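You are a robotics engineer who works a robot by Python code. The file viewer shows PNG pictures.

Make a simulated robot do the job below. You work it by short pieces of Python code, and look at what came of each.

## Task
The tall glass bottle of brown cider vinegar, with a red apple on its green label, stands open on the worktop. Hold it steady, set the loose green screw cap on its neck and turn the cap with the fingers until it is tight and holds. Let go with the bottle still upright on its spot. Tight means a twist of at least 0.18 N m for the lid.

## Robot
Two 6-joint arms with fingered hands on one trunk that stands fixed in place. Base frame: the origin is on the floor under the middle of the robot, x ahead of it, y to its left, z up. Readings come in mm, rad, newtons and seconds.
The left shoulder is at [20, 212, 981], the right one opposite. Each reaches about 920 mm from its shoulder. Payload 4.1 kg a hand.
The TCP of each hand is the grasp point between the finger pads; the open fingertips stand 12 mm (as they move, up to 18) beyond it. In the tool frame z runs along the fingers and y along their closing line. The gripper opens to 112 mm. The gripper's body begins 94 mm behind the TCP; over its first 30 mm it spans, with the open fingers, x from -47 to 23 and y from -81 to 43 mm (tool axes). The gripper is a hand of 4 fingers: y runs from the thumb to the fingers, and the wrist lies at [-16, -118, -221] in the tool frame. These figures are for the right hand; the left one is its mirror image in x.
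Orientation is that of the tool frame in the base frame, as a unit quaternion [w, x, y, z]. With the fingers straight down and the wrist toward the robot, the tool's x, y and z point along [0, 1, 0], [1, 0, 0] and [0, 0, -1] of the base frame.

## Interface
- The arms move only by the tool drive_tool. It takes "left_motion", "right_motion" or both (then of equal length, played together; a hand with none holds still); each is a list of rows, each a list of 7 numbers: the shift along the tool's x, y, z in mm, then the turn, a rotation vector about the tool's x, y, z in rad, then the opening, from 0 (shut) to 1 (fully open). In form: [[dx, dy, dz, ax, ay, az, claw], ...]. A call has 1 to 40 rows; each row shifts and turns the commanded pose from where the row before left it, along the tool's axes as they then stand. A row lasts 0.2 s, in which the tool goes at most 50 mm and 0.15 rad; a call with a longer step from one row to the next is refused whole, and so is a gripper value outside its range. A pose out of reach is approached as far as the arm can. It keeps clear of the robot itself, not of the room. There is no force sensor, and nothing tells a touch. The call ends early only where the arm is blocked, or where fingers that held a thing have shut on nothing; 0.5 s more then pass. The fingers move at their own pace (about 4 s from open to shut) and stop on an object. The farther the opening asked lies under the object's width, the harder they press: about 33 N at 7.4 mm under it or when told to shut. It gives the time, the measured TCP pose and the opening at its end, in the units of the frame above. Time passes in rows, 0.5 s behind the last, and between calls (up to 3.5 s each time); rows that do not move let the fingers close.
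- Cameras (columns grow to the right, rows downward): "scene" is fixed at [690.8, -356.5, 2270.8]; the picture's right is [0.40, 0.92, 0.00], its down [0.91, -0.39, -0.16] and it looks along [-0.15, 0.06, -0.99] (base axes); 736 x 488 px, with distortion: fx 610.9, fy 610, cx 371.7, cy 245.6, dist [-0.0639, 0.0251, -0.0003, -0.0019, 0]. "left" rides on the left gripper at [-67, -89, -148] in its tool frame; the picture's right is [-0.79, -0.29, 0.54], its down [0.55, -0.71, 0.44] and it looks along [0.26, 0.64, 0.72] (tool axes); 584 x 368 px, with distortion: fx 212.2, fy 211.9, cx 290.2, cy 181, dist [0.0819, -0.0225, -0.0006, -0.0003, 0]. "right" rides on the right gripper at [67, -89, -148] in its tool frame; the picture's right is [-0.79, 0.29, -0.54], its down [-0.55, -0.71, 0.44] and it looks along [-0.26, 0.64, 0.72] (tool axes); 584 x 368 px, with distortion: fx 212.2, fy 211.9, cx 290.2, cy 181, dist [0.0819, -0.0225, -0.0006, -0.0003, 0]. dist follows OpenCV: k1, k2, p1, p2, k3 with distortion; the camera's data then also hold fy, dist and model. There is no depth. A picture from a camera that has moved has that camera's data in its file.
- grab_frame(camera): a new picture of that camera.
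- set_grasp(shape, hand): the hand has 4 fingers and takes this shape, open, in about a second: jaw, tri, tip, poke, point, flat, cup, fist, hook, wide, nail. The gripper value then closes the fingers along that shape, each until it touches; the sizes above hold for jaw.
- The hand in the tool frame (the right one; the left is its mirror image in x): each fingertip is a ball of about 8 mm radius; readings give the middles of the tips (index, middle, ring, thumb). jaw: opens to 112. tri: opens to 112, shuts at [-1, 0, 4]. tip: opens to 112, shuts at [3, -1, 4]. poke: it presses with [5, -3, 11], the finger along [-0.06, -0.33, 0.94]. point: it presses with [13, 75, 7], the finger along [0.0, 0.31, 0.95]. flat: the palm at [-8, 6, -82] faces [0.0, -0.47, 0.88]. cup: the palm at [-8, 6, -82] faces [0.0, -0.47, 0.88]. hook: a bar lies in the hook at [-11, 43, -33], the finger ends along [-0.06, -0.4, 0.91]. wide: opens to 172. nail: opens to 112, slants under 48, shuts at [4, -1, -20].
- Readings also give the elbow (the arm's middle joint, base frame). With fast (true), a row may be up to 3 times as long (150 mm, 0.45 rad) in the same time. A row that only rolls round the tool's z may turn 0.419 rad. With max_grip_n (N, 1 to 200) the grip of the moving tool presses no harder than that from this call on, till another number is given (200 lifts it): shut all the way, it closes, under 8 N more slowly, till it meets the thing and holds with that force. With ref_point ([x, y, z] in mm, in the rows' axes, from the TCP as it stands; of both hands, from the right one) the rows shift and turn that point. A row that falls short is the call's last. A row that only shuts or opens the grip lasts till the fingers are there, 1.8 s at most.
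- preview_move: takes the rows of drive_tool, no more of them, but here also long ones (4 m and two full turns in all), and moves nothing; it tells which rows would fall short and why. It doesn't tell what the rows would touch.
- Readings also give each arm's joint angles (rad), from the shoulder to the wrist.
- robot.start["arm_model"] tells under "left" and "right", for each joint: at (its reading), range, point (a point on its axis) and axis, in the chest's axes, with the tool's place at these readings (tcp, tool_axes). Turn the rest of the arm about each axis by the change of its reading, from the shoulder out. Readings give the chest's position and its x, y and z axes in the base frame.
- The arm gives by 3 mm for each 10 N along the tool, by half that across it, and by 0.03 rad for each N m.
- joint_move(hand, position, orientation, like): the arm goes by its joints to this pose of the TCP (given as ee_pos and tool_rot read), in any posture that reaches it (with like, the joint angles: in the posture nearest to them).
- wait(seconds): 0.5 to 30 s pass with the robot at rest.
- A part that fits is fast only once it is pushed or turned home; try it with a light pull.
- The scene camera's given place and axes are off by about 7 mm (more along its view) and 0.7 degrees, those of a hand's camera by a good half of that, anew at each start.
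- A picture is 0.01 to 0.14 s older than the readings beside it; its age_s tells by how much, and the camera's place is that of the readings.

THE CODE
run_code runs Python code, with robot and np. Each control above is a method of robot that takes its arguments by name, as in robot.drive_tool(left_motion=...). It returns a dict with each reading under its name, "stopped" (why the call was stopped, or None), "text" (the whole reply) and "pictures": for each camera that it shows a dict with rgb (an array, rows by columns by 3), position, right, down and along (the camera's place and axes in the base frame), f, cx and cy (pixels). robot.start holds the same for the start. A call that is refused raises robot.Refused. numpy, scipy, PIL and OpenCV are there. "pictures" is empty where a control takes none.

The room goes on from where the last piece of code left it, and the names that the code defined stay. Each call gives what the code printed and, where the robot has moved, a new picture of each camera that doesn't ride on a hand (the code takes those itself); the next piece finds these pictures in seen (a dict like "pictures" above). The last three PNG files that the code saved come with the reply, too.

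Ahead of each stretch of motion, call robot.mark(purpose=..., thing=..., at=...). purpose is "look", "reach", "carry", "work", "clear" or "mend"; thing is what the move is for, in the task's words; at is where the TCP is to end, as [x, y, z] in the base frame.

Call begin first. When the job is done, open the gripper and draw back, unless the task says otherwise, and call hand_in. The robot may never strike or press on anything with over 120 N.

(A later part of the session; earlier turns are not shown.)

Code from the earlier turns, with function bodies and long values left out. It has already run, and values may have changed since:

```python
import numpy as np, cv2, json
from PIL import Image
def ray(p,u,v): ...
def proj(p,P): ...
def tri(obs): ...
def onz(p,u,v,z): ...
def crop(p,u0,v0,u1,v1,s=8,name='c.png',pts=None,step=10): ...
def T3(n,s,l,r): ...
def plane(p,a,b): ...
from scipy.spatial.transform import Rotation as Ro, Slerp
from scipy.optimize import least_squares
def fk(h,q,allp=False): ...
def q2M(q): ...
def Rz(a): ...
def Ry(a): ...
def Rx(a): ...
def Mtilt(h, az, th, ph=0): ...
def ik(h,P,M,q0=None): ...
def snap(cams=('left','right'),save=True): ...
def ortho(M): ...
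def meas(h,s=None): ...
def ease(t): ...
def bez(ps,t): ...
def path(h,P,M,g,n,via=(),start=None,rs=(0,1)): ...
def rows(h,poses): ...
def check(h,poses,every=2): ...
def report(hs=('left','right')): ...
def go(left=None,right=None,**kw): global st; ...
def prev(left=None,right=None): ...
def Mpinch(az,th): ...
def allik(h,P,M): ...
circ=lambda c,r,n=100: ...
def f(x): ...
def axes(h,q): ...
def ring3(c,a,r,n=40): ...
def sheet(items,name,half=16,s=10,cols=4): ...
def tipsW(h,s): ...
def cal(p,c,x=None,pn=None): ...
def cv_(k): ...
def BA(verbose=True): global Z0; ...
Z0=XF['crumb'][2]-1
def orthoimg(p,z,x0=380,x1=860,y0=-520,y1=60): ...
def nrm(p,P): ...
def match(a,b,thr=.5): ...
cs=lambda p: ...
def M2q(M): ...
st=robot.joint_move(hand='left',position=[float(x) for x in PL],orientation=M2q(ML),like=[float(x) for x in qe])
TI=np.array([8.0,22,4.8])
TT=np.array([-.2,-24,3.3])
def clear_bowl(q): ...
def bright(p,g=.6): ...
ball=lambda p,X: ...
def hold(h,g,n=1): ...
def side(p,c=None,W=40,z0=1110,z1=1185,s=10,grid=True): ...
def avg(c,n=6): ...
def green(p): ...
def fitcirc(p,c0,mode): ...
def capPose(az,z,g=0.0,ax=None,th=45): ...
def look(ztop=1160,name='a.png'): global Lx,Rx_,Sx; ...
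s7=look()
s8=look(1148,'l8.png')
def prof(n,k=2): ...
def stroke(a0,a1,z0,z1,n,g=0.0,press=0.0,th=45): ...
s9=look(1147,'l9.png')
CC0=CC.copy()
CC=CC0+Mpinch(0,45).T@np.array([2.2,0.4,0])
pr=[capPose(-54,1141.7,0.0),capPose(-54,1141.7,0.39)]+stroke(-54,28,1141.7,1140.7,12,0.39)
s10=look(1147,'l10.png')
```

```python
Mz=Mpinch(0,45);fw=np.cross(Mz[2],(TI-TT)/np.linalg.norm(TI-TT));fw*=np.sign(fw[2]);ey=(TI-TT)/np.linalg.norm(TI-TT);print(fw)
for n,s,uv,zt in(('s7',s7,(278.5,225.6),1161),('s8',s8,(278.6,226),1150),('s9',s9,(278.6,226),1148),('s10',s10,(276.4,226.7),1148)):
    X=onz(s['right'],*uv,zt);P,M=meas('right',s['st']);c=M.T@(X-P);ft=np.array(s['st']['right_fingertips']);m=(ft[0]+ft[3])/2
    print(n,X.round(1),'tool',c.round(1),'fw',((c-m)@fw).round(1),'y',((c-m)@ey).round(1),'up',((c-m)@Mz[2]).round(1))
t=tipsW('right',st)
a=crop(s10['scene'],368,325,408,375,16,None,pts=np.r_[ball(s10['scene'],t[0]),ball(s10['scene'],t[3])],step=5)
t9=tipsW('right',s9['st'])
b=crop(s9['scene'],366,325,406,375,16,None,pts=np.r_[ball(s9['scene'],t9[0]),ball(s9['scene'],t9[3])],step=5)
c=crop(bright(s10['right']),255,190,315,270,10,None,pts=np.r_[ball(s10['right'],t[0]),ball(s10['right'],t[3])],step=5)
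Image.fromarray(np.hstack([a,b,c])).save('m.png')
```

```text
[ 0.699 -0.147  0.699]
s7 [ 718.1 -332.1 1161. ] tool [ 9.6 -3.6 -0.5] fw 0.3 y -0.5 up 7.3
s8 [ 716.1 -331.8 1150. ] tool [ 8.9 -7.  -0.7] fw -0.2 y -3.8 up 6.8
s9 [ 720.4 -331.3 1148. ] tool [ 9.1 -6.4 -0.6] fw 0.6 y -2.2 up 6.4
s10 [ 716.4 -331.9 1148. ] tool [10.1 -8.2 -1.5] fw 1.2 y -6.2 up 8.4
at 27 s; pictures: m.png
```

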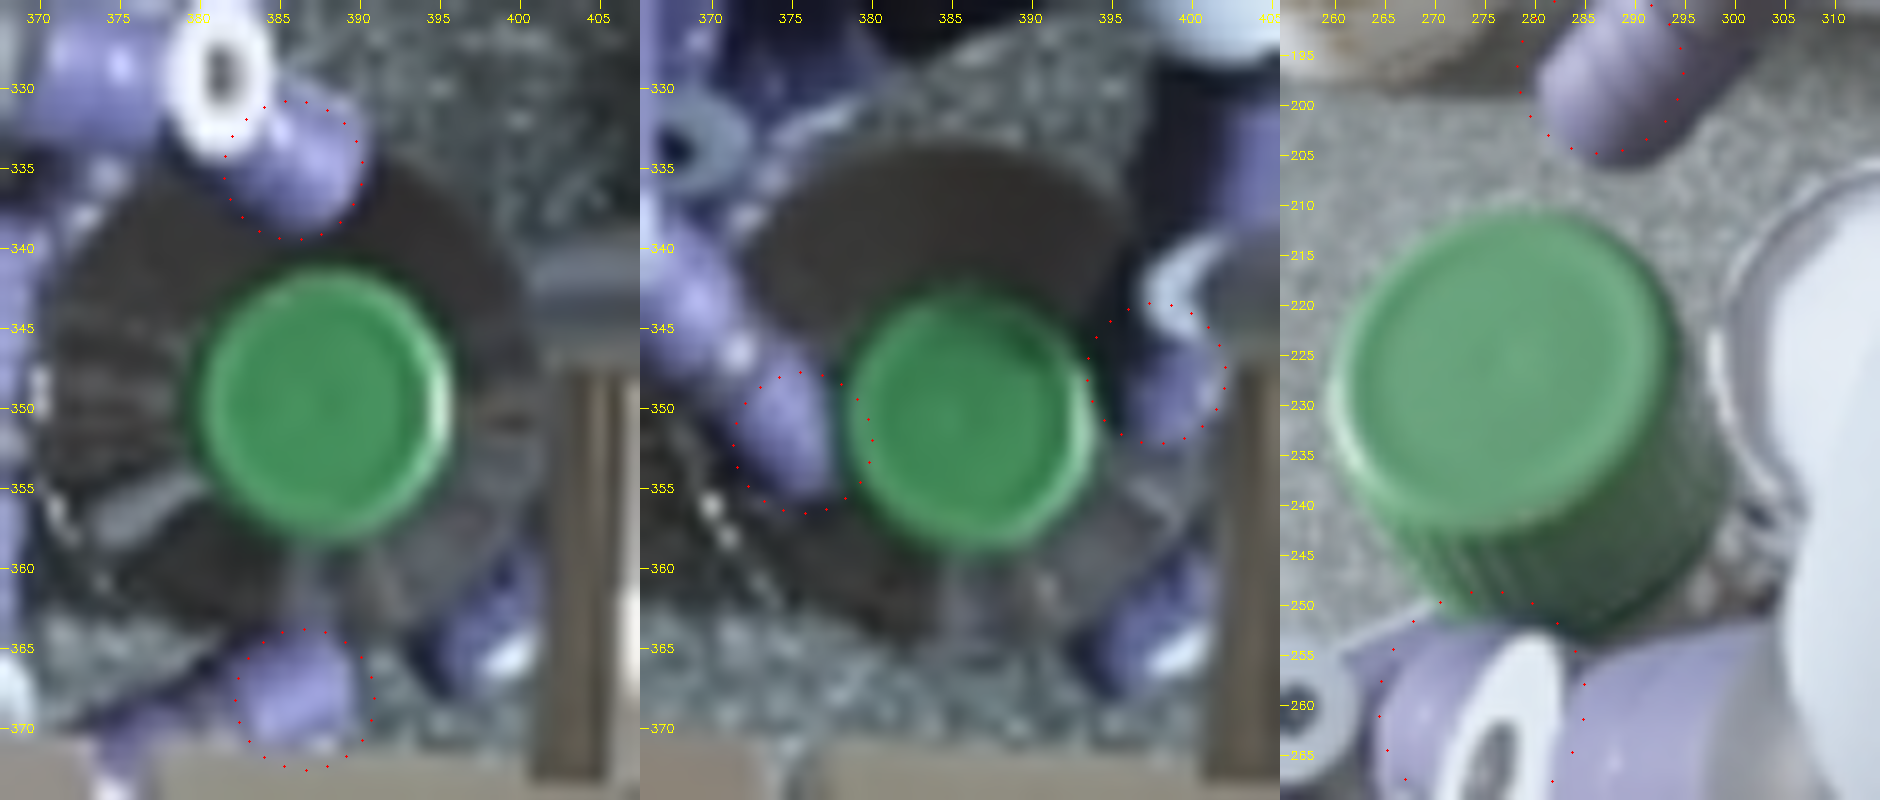

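```python
CC=CC0.copy();AXa=np.array([719.2,-332.2]);AXb=np.array([719.2,-331.3])
def capPose(az,z,g=0.0,th=45):
    M=Mpinch(az,th);t=(28-az)/82;return [np.r_[AXa+(AXb-AXa)*t,z]-M@CC,M,g]
robot.mark(purpose="work",thing="green screw cap",at=[float(x) for x in capPose(-54,1140)[0]])
go(right=[capPose(28,1140.7,0.36),capPose(28,1140.7,0.0)],max_grip_n=20)
s11=look(1147,'l11.png')
if st['right_gripper_width']>18 and st['right_gripper_width']<30:
    go(right=stroke(28,-54,1140.7,1139.9,13))
    s12=look(1147,'l12.png')
    Image.fromarray(np.vstack([np.array(Image.open(f'l{i}.png')) for i in(11,12)])).save('m.png')
```

```text
t 28.6 stopped None
left [ 719.8 -335.3 1010.1] dP [-0.7 -0.7  0.1] dR(base) [-0.001 -0.001  0.001] w 52.4 [[-8.3, 37.8, 3.9], [10.7, 39.2, 4.3], [31.4, 38.8, -0.1], [-0.4, -34.8, 2.2]] [-0.709, 1.44, 0.0, 0.546, 0.869, -0.311, 0.433]
right [ 719.5 -338.3 1139.3] dP [ 0.7  0.1 -0. ] dR(base) [ 0.001  0.001 -0.   ] w 25.5 [[6.8, 16.1, 3.6], [-10.7, -19.4, -45.0], [-27.0, -23.3, -55.0], [-1.3, -23.5, 3.2]] [0.063, 0.744, 0.0, 0.496, 0.031, 1.059, 0.607]
cap by scene [387.5  349.64   8.21] [ 719.2 -331.8 1147. ] by arm [ 719.9 -332.1 1140.7]
t 31.7 stopped None
left [ 719.9 -335.2 1010.1] dP [-0.6 -0.6  0.1] dR(base) [-0.001 -0.001  0.001] w 52.5 [[-10.1, 38.3, 4.5], [11.3, 39.3, 4.8], [31.4, 38.8, -0.1], [-0.4, -34.8, 2.2]] [-0.709, 1.44, 0.0, 0.546, 0.869, -0.309, 0.433]
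right [ 713.8 -333.9 1138.4] dP [ 0.8 -2.1 -0.1] dR(base) [-0.     0.003  0.005] w 25.1 [[6.8, 16.1, 3.6], [-11.0, -19.7, -54.5], [-27.5, -24.2, -63.1], [-1.3, -23.5, 3.2]] [-0.278, 0.871, 0.0, 0.778, -1.216, 1.485, 2.574]
cap by scene [387.53 349.88   8.03] [ 719.6 -331.9 1147. ] by arm [ 720.  -333.3 1139.8]
at 32 s; pictures: scene
```

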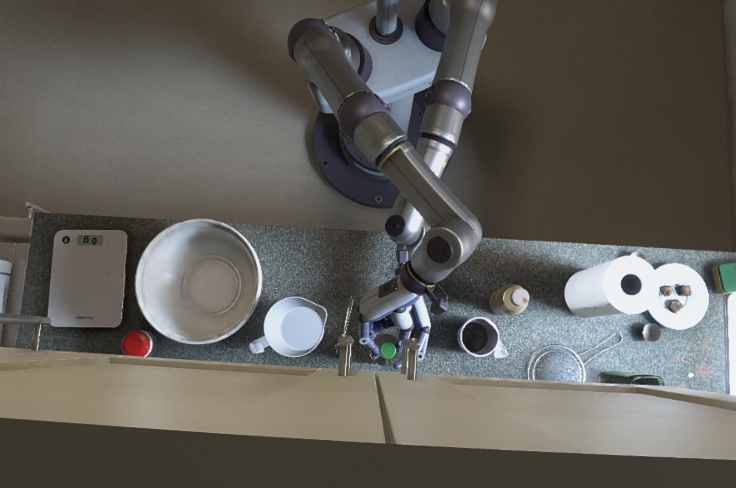

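View /workdir/runs/start0/m.png

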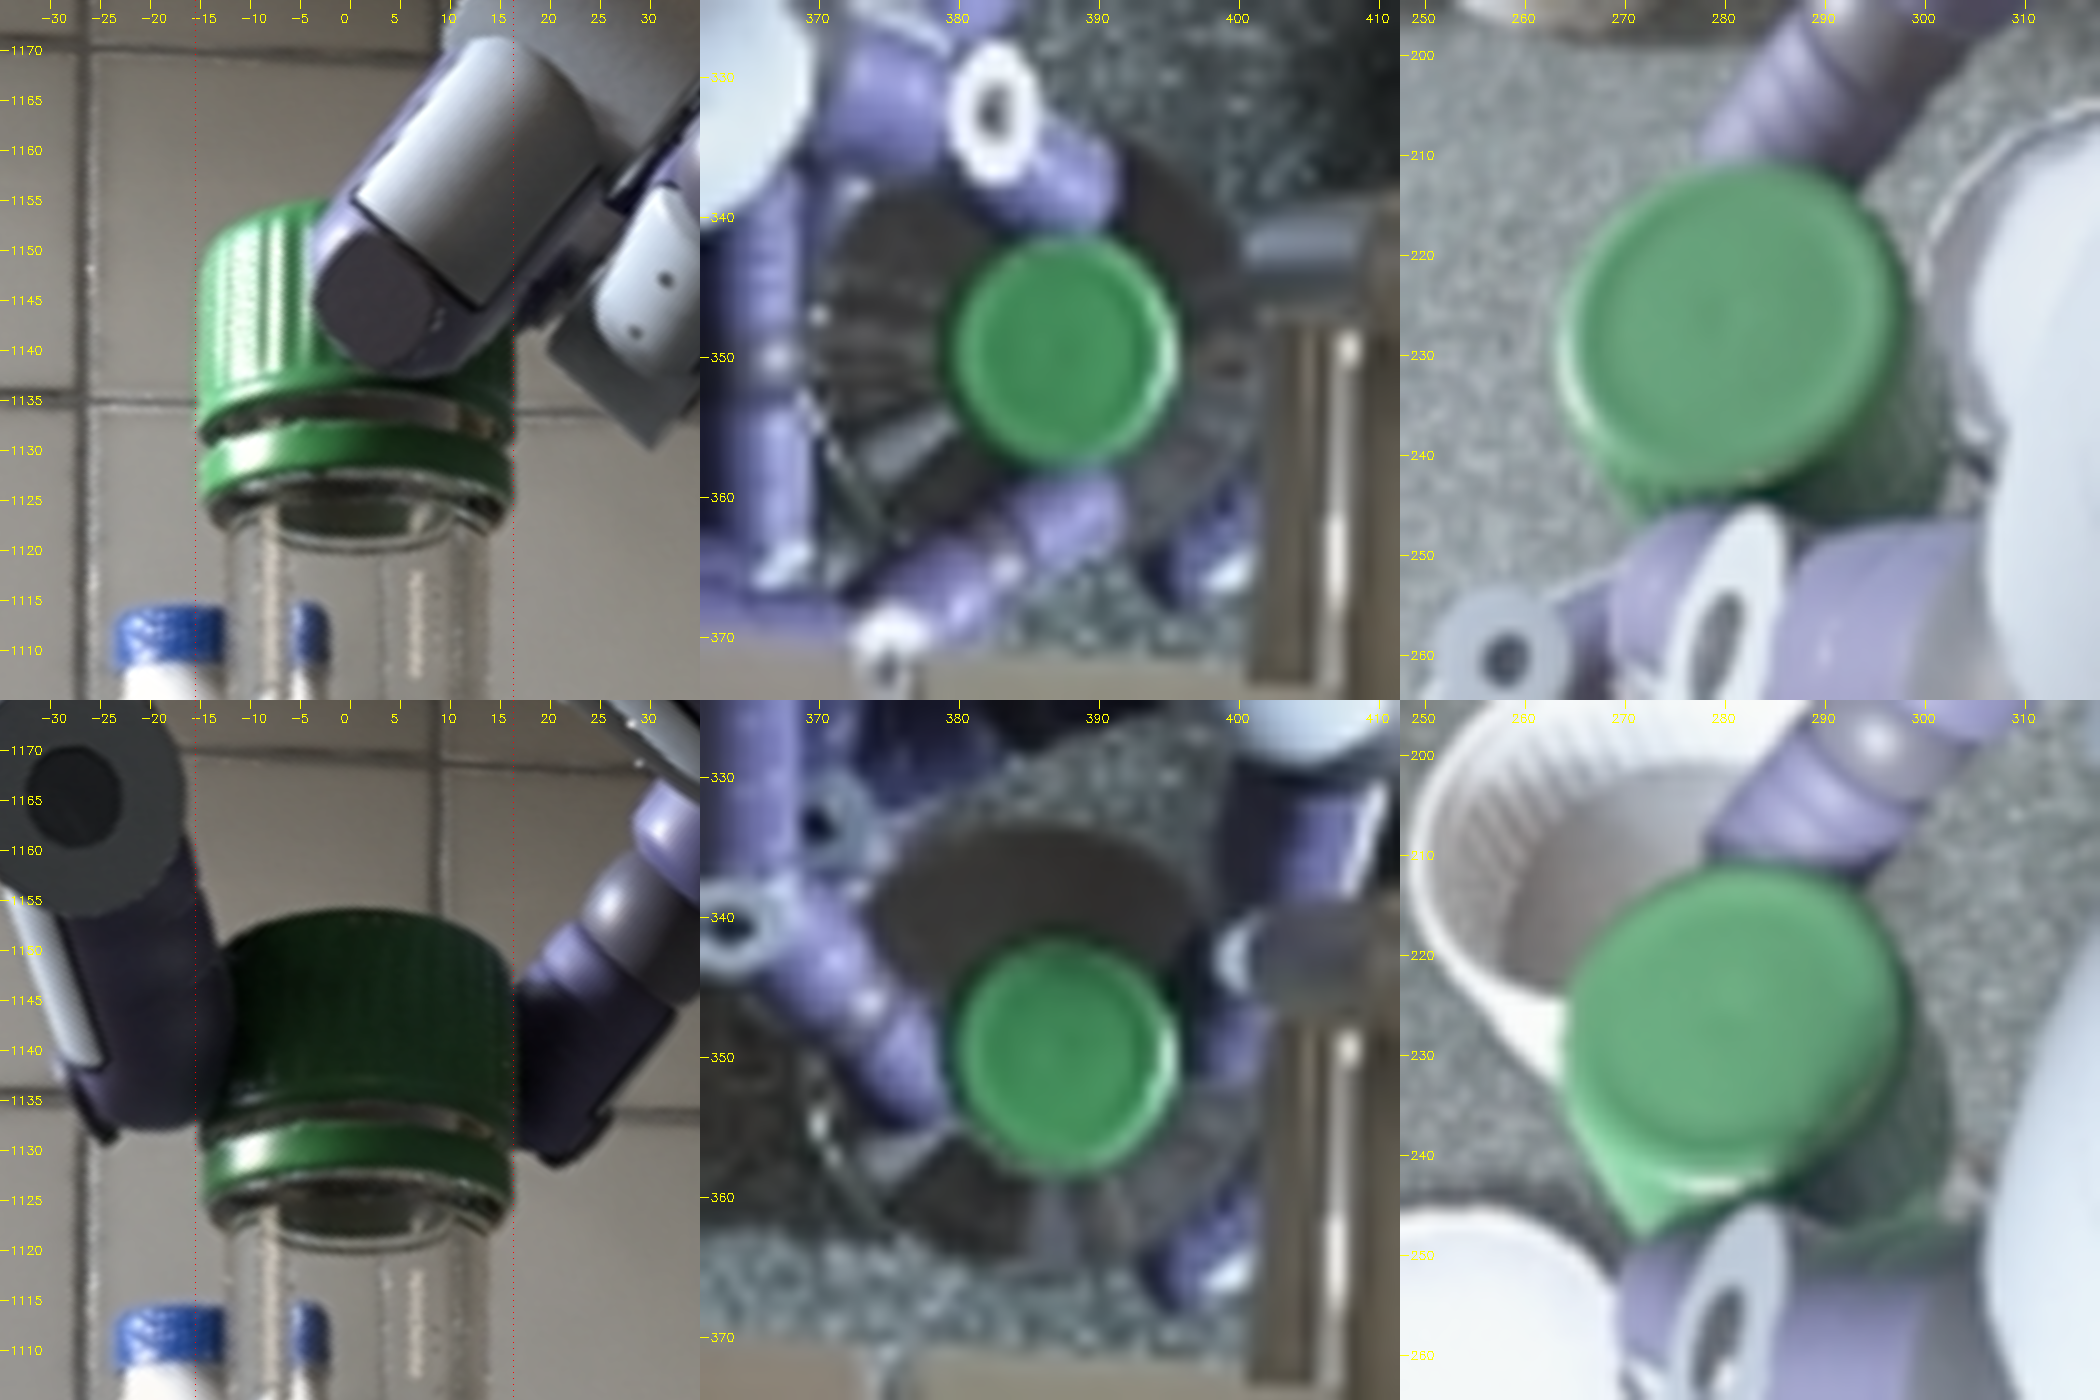

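```python
def cycle(z0,z1,zprev,tag,F=20,a1=-54,aprev=-54):
    robot.mark(purpose="work",thing="green screw cap",at=[float(x) for x in capPose(a1,z1)[0]])
    go(right=[capPose(aprev,zprev,0.39)]+stroke(aprev,28,zprev,z0,12,0.39)+[capPose(28,z0,0.0)],max_grip_n=F)
    a=look(1147,'la.png');b=None
    if 18<st['right_gripper_width']<30 and not st['stopped']:
        go(right=stroke(28,a1,z0,z1,13))
        b=look(1147,'lb.png')
        Image.fromarray(np.vstack([np.array(Image.open(f'l{i}.png')) for i in'ab'])).resize((1800,1200)).save(f'm{tag}.png')
    return a,b
s13,s14=cycle(1140.4,1139.6,1139.9,'3')
```

```text
t 37.0 stopped None
left [ 719.8 -335.3 1010. ] dP [-0.7 -0.7  0. ] dR(base) [-0.001 -0.001  0.001] w 52.5 [[-9.5, 37.9, 4.8], [11.3, 39.3, 4.8], [31.4, 38.8, -0.1], [-0.4, -34.8, 2.2]] [-0.709, 1.44, 0.0, 0.546, 0.869, -0.311, 0.433]
right [ 721.5 -338.4 1139.4] dP [2.7 0.  0.4] dR(base) [0.001 0.005 0.001] w 25.6 [[6.8, 16.1, 3.6], [-11.4, -18.9, -43.8], [-27.5, -24.2, -54.7], [-1.3, -23.5, 3.2]] [0.063, 0.747, 0.0, 0.49, 0.031, 1.065, 0.607]
cap by scene [387.47 349.75   8.23] [ 719.4 -331.9 1147. ] by arm [ 721.9 -332.2 1140.8]
t 40.1 stopped None
left [ 719.7 -335.3 1010.2] dP [-0.8 -0.7  0.2] dR(base) [-0.001 -0.003 -0.001] w 52.4 [[-9.5, 37.9, 4.8], [11.3, 39.3, 4.8], [31.4, 38.8, -0.1], [-0.4, -34.8, 2.2]] [-0.709, 1.44, 0.0, 0.548, 0.864, -0.311, 0.438]
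right [ 713.7 -331.7 1137.8] dP [ 0.7  0.1 -0.4] dR(base) [0.002 0.    0.004] w 24.7 [[7.8, 16.7, 4.9], [-10.9, -19.8, -54.7], [-28.2, -23.6, -63.4], [-0.7, -23.5, 3.0]] [-0.279, 0.864, 0.0, 0.792, -1.22, 1.484, 2.587]
cap by scene [387.44 349.56   8.12] [ 719.  -331.8 1147. ] by arm [ 719.9 -331.2 1139.2]
at 40 s; pictures: scene, m3.png
```

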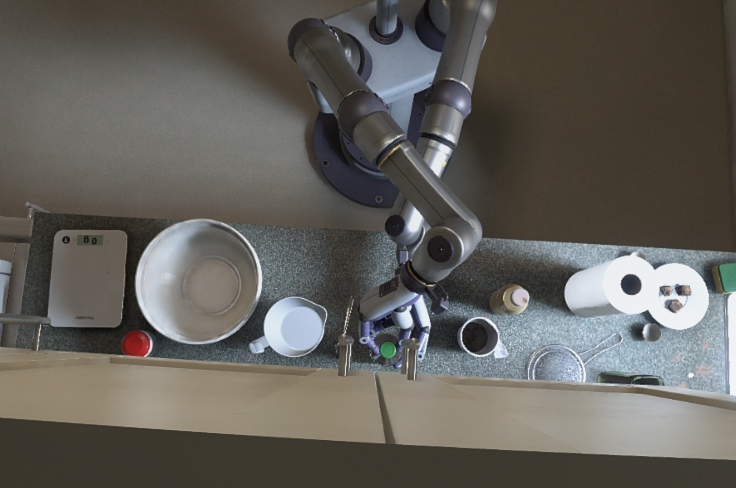

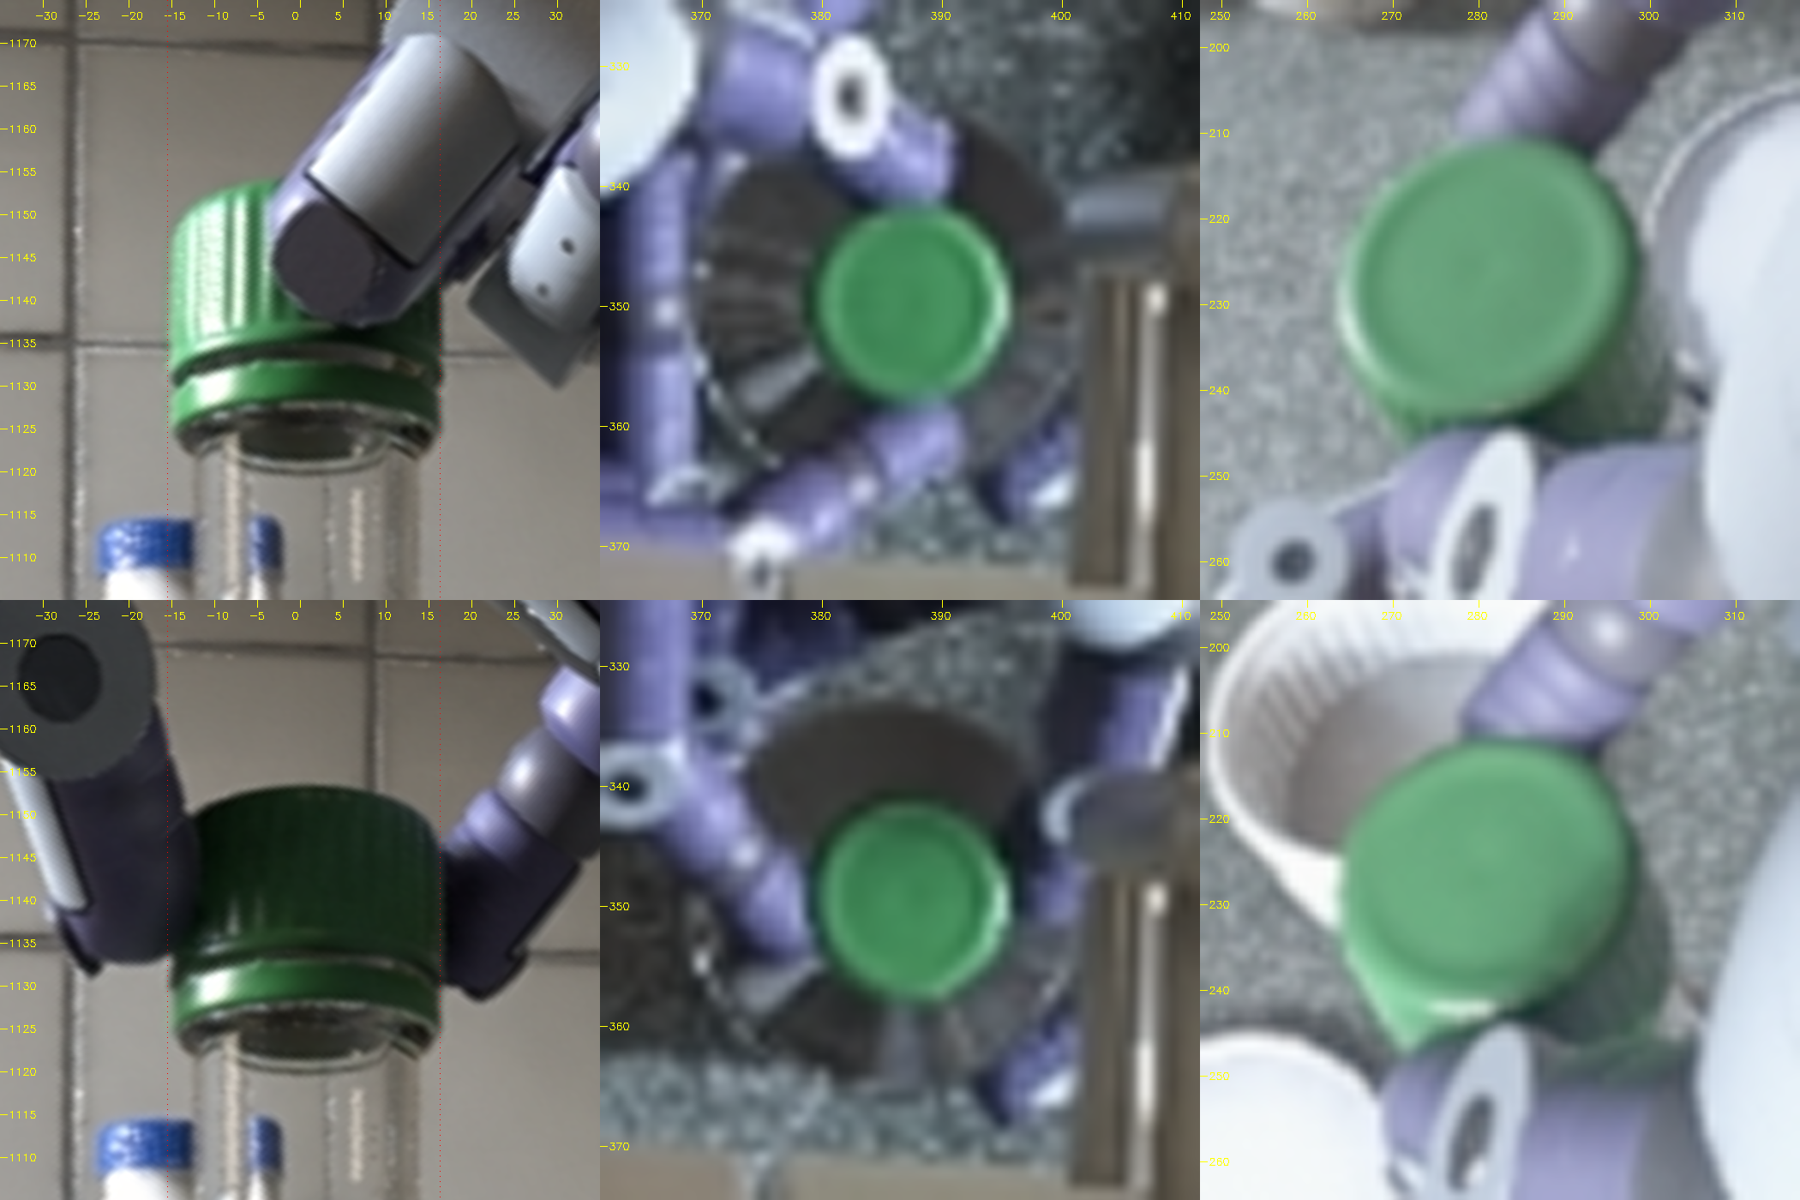

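```python
robot.mark(purpose="work",thing="green screw cap",at=[float(x) for x in capPose(-54,1139)[0]])
go(right=[capPose(-54,1139.6,0.39)]+stroke(-54,28,1139.6,1139.8,12,0.39)+[capPose(28,1139.8,0.0)],max_grip_n=33)
s15=look(1146,'la.png')
if 18<st['right_gripper_width']<30 and not st['stopped']:
    go(right=stroke(28,-12,1139.8,1139.4,8))
    s16=look(1146,'lb.png')
def both(n): Image.fromarray(np.vstack([np.array(Image.open(f'l{i}.png')) for i in'ab'])).resize((1800,1200)).save(n)
both('m4.png')
```

```text
t 45.4 stopped None
left [ 719.9 -335.4 1010.1] dP [-0.6 -0.8  0.1] dR(base) [-0.001 -0.001  0.001] w 52.5 [[-10.2, 38.1, 5.2], [11.3, 39.3, 4.8], [31.4, 38.8, -0.1], [-0.4, -34.8, 2.2]] [-0.709, 1.44, 0.0, 0.546, 0.867, -0.309, 0.435]
right [ 718.5 -339.6 1139. ] dP [-0.3 -1.2  0.6] dR(base) [-0.     0.002 -0.005] w 22.0 [[6.7, 15.6, 4.3], [-12.0, -18.8, -43.5], [-27.3, -23.9, -53.9], [-2.4, -23.1, 3.2]] [0.066, 0.735, 0.0, 0.515, 0.03, 1.047, 0.607]
cap by scene [387.54 349.74   8.15] [ 719.4 -331.8 1146. ] by arm [ 718.9 -333.4 1140.4]
t 47.5 stopped None
left [ 719.8 -335.6 1010.2] dP [-0.7 -1.   0.2] dR(base) [-0.002 -0.    -0.004] w 52.5 [[-8.7, 38.2, 5.3], [11.3, 39.3, 4.8], [31.4, 38.8, -0.1], [-0.4, -34.8, 2.2]] [-0.707, 1.44, 0.0, 0.545, 0.859, -0.302, 0.443]
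right [ 715.3 -334.4 1140.5] dP [0.4 1.9 2.5] dR(base) [0.004 0.001 0.011] w 20.7 [[7.7, 16.6, 4.8], [-10.9, -20.2, -54.7], [-28.4, -24.0, -62.7], [-3.9, -20.7, 0.6]] [-0.115, 0.496, 0.0, 1.332, -1.091, 0.724, 2.117]
cap by scene [387.69 349.45   8.1 ] [ 719.1 -331.3 1146. ] by arm [ 719.5 -329.8 1141.9]
at 47 s; pictures: scene, m4.png
```

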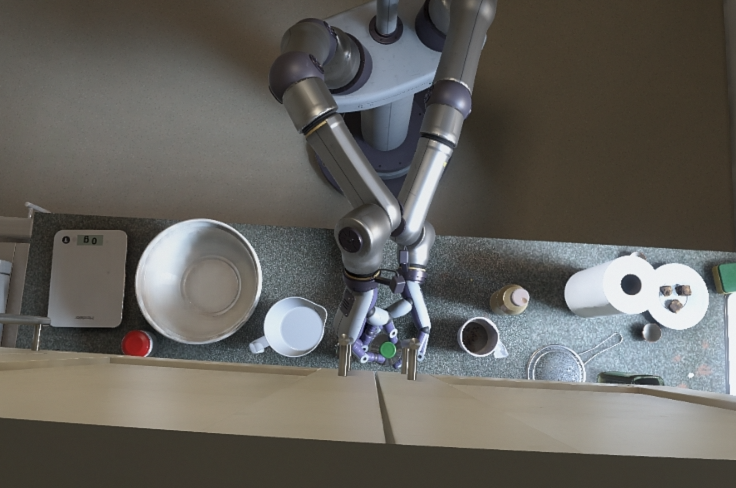

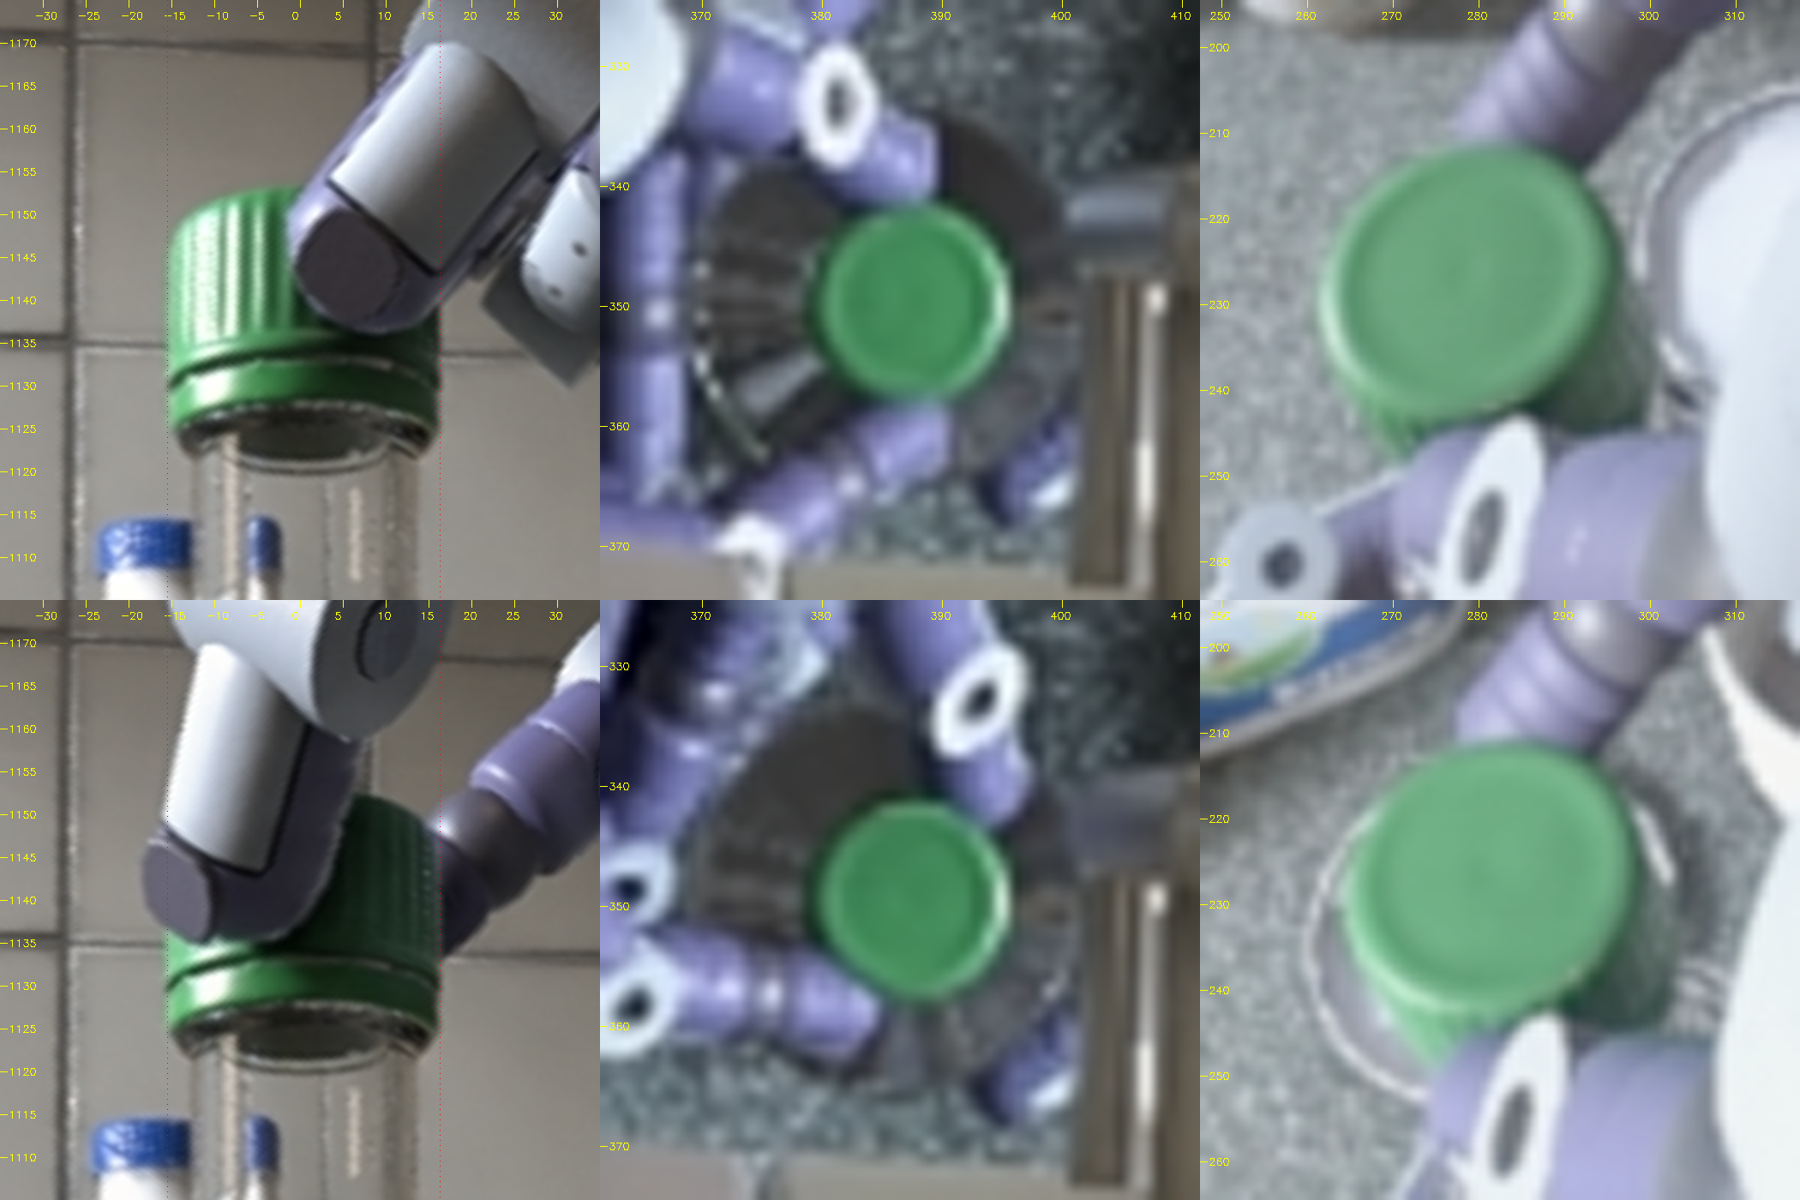

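```python
wn=np.array([0.8866,-0.4626,0])
sock=tri([(cv_('L2'),398,104),(cv_('R0'),341,79)])[0];print(sock,sock@wn)
WD=1128.
def egomotion(a,b,cam='left'):
    pa=a[cam];g=[cv2.cvtColor(x[cam]['rgb'],cv2.COLOR_RGB2GRAY).astype(np.float32) for x in(a,b)]
    g=[np.clip(128+300*(cv2.GaussianBlur(np.log(x+8),(0,0),.8)-cv2.GaussianBlur(np.log(x+8),(0,0),4)),0,255).astype(np.uint8) for x in g]
    mask=np.zeros_like(g[0])
    for poly in([(195,8),(400,8),(380,95),(290,120),(250,70)],[(460,200),(560,230),(500,320),(440,320),(450,250)],[(60,355),(160,250),(165,300),(240,355)],[(345,300),(380,285),(440,320),(395,330)]):
        cv2.fillPoly(mask,[np.array(poly)],255)
    p0=cv2.goodFeaturesToTrack(g[0],150,.04,8,mask=mask);p1,ok,_=cv2.calcOpticalFlowPyrLK(g[0],g[1],p0,None,winSize=(15,15),maxLevel=1)
    p0=p0[ok[:,0]>0,0];p1=p1[ok[:,0]>0,0];X=[]
    for u,v in p0:
        o,d=ray(pa,u,v);ts=[t for t in((WD-o@wn)/(d@wn),(Z0-o[2])/d[2]) if t>0];X.append(o+d*min(ts))
    X=np.array(X);c=np.array([720,-333,1010.]);base=proj(pa,X)
    f=lambda x:(proj(pa,(X-c-x[:3])@Ro.from_rotvec(x[3:]*1e-3).as_matrix()+c)-base-(p1-p0)).ravel()
    s=least_squares(f,np.zeros(6),loss='soft_l1',f_scale=.08,diff_step=None,x_scale=1);return s.x.round(2),len(X),np.median(np.abs(s.fun)).round(3)
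for n,s in(('s9',s9),('s11',s11),('s12',s12),('s13',s13),('s14',s14),('s15',s15),('s16',s16)): print(n,egomotion(s10,s))
Image.fromarray(np.hstack([crop(s['left'],230,140,370,290,5,None) for s in(s10,s15,s16)])).save('m.png')
```

```text
[ 905.009 -745.809 1109.194] 1147.3921786620251
s9 (array([-0.47, -0.9 ,  0.16,  1.42, -0.87, -0.89]), 108, np.float64(0.022))
s11 (array([-0.08, -0.16,  0.07,  0.45, -0.26,  0.64]), 108, np.float64(0.014))
s12 (array([-0.01, -0.14,  0.08, -0.7 ,  0.54, -0.23]), 108, np.float64(0.013))
s13 (array([-0.05, -0.19,  0.  , -0.01,  0.11,  0.22]), 108, np.float64(0.012))
s14 (array([-0.15, -0.18,  0.09,  0.11, -0.99, -0.26]), 108, np.float64(0.016))
s15 (array([ 0.  , -0.23,  0.03, -0.11, -0.32,  0.17]), 108, np.float64(0.014))
s16 (array([-0.08, -0.38,  0.18, -1.56,  0.39, -6.31]), 108, np.float64(0.024))
at 47 s; pictures: none, as the robot has not moved
```

```python
go(right=stroke(-12,-26,1139.4,1139.2,5))
s17=look(1146,'la.png')
print(egomotion(s10,s17))
Image.fromarray(np.vstack([np.array(Image.open('la.png')),np.hstack([crop(s['left'],230,140,370,290,5,None) for s in(s15,s16,s17)])])).save('m5.png')
```

```text
t 49.0 stopped None
left [ 719.7 -337.2 1011.6] dP [-0.8 -2.6  1.6] dR(base) [-0.003 -0.001 -0.011] w 52.5 [[-10.0, 37.8, 4.8], [11.3, 39.3, 4.8], [31.4, 38.8, -0.1], [-0.4, -34.8, 2.2]] [-0.705, 1.442, 0.0, 0.541, 0.857, -0.297, 0.443]
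right [ 714.7 -333.7 1139.4] dP [0.8 1.3 1.6] dR(base) [ 0.004 -0.004  0.01 ] w 20.6 [[8.1, 17.1, 5.6], [-10.9, -20.2, -54.7], [-28.4, -24.0, -62.7], [-3.5, -20.8, 1.8]] [-0.178, 0.55, 0.0, 1.306, -1.223, 0.937, 2.412]
cap by scene [387.47 349.87   8.09] [ 719.6 -332.  1146. ] by arm [ 719.9 -330.3 1140.8]
(array([ 0.07, -0.67,  0.04, -1.49,  0.21, -9.65]), 108, np.float64(0.024))
at 49 s; pictures: scene
```

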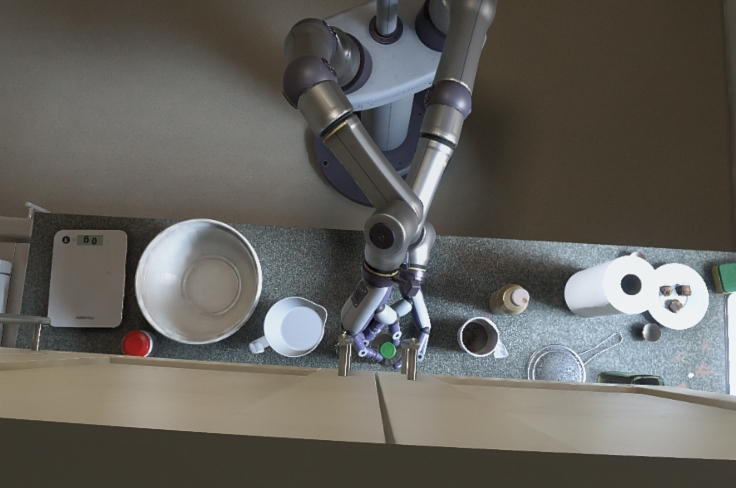

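View /workdir/runs/start0/m5.png

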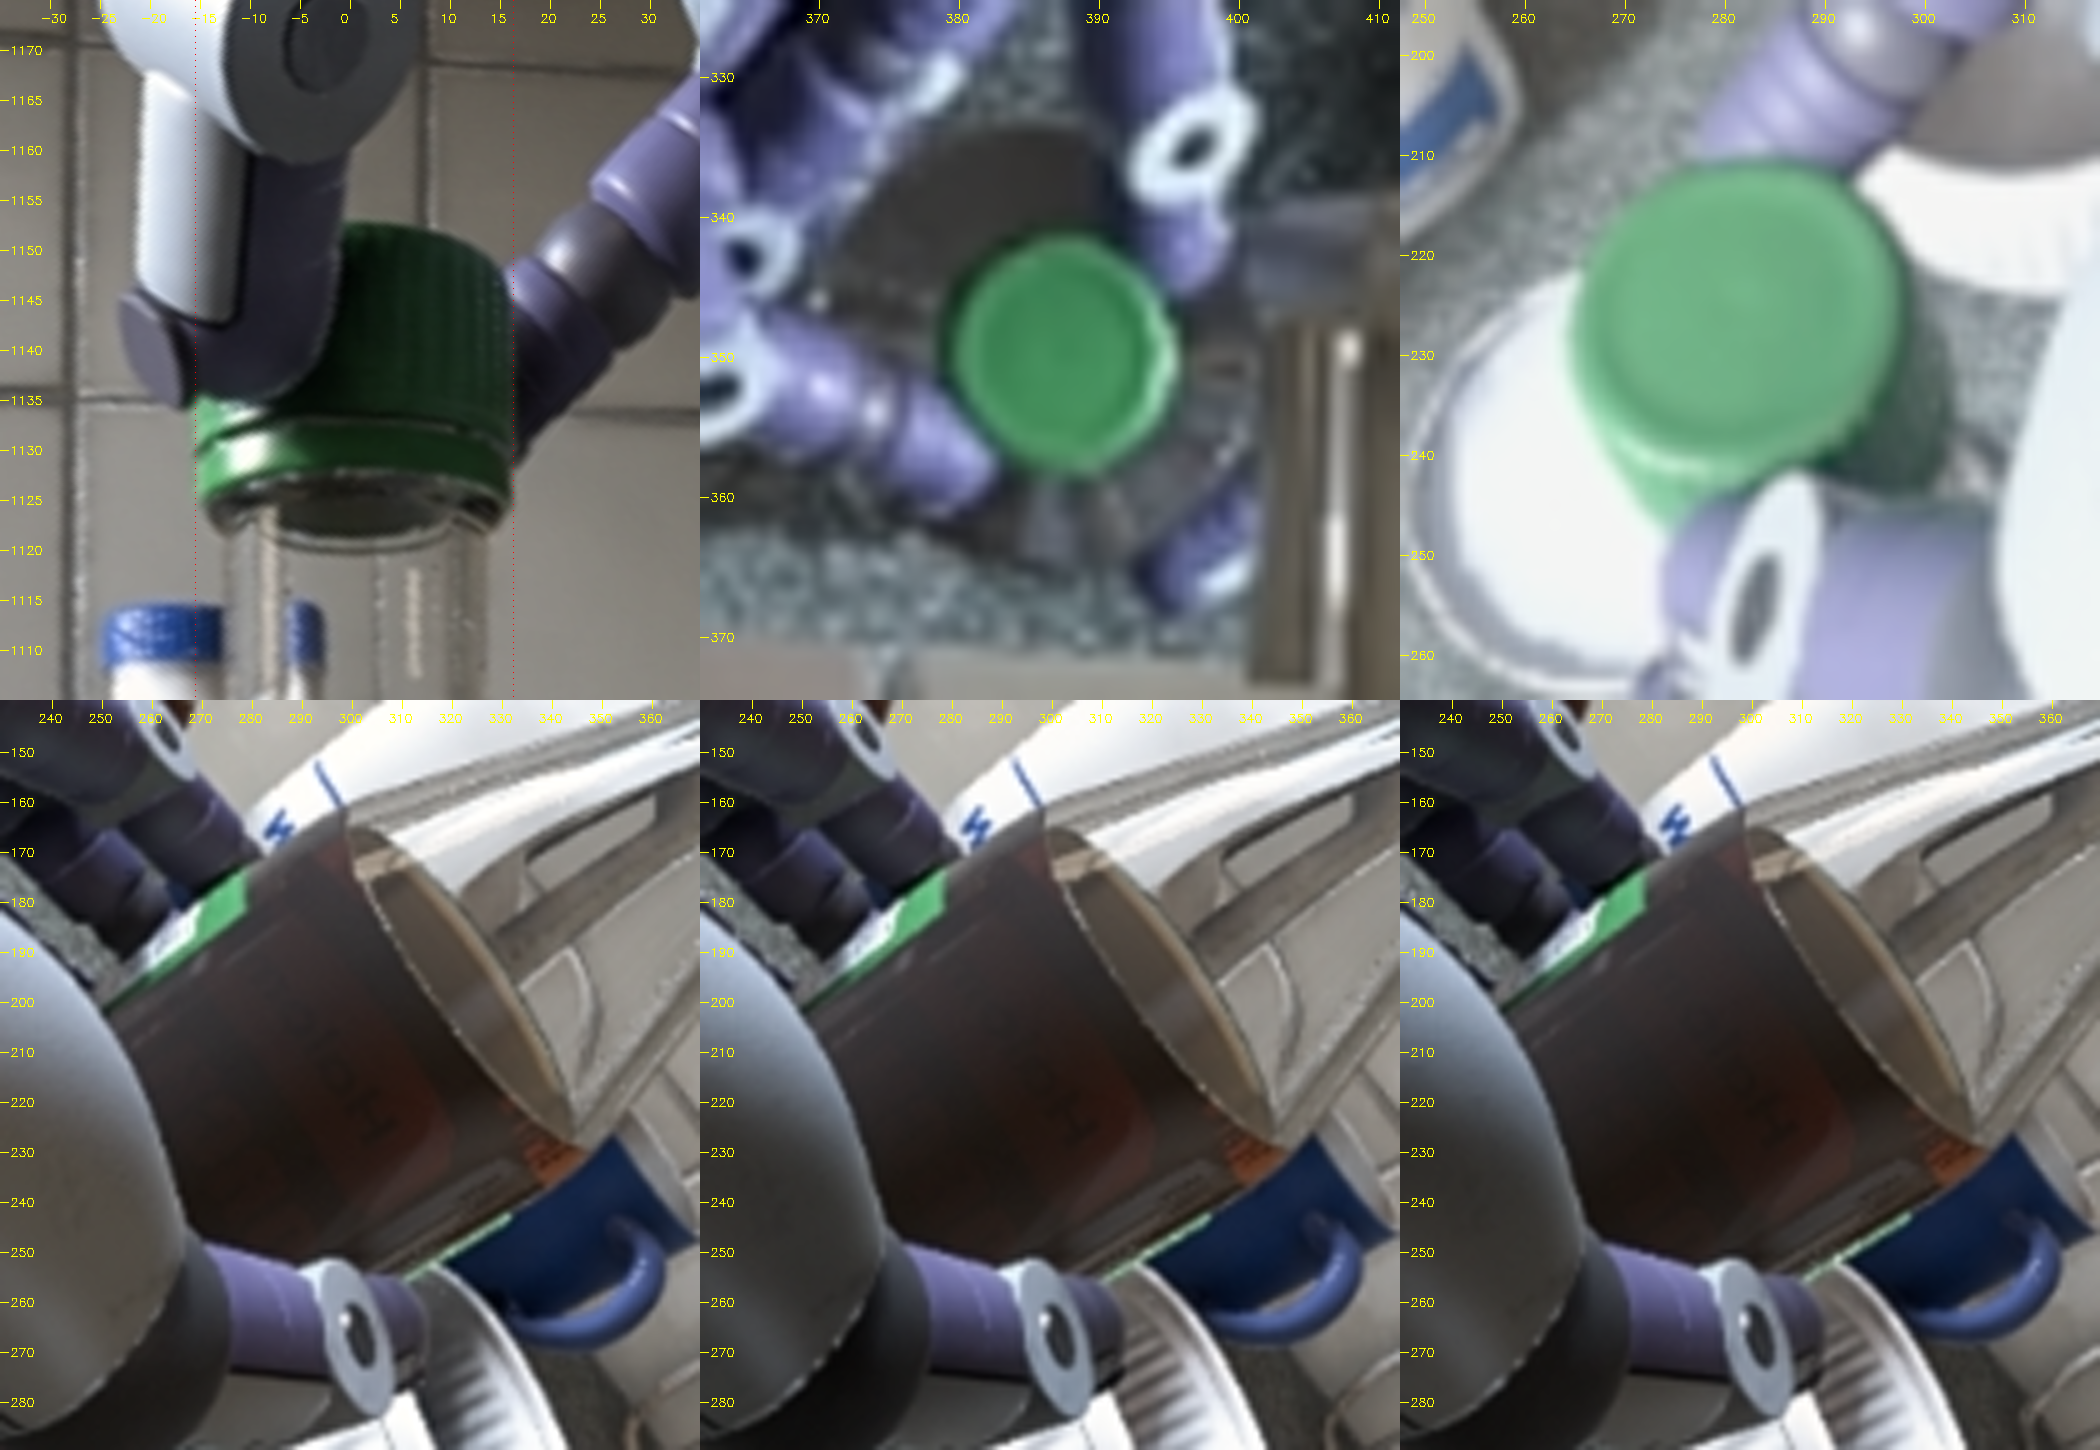

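```python
robot.mark(purpose="work",thing="green screw cap",at=[float(x) for x in capPose(-26,1142.7)[0]])
go(right=stroke(-26,-26,1139.2,1142.7,2))
s18=look(1146,'l18.png');print(egomotion(s10,s18))
```

```text
t 49.9 stopped None
left [ 719.8 -337.2 1011.6] dP [-0.7 -2.6  1.6] dR(base) [-0.002 -0.002 -0.012] w 52.4 [[-10.0, 37.8, 4.8], [11.3, 39.3, 4.8], [31.4, 38.8, -0.1], [-0.4, -34.8, 2.2]] [-0.705, 1.442, 0.0, 0.541, 0.859, -0.295, 0.443]
right [ 714.2 -334.5 1139.9] dP [ 0.3  0.5 -1.4] dR(base) [0.005 0.    0.012] w 20.5 [[8.1, 17.1, 5.6], [-10.9, -20.2, -54.7], [-28.4, -24.0, -62.7], [-3.5, -20.8, 1.8]] [-0.18, 0.553, 0.0, 1.295, -1.215, 0.944, 2.402]
cap by scene [387.4  350.08   8.13] [ 719.9 -332.3 1146. ] by arm [ 719.4 -331.1 1141.3]
(array([  0.22,  -0.82,   0.02,  -0.68,   0.64, -10.21]), 108, np.float64(0.025))
at 50 s; pictures: scene
```

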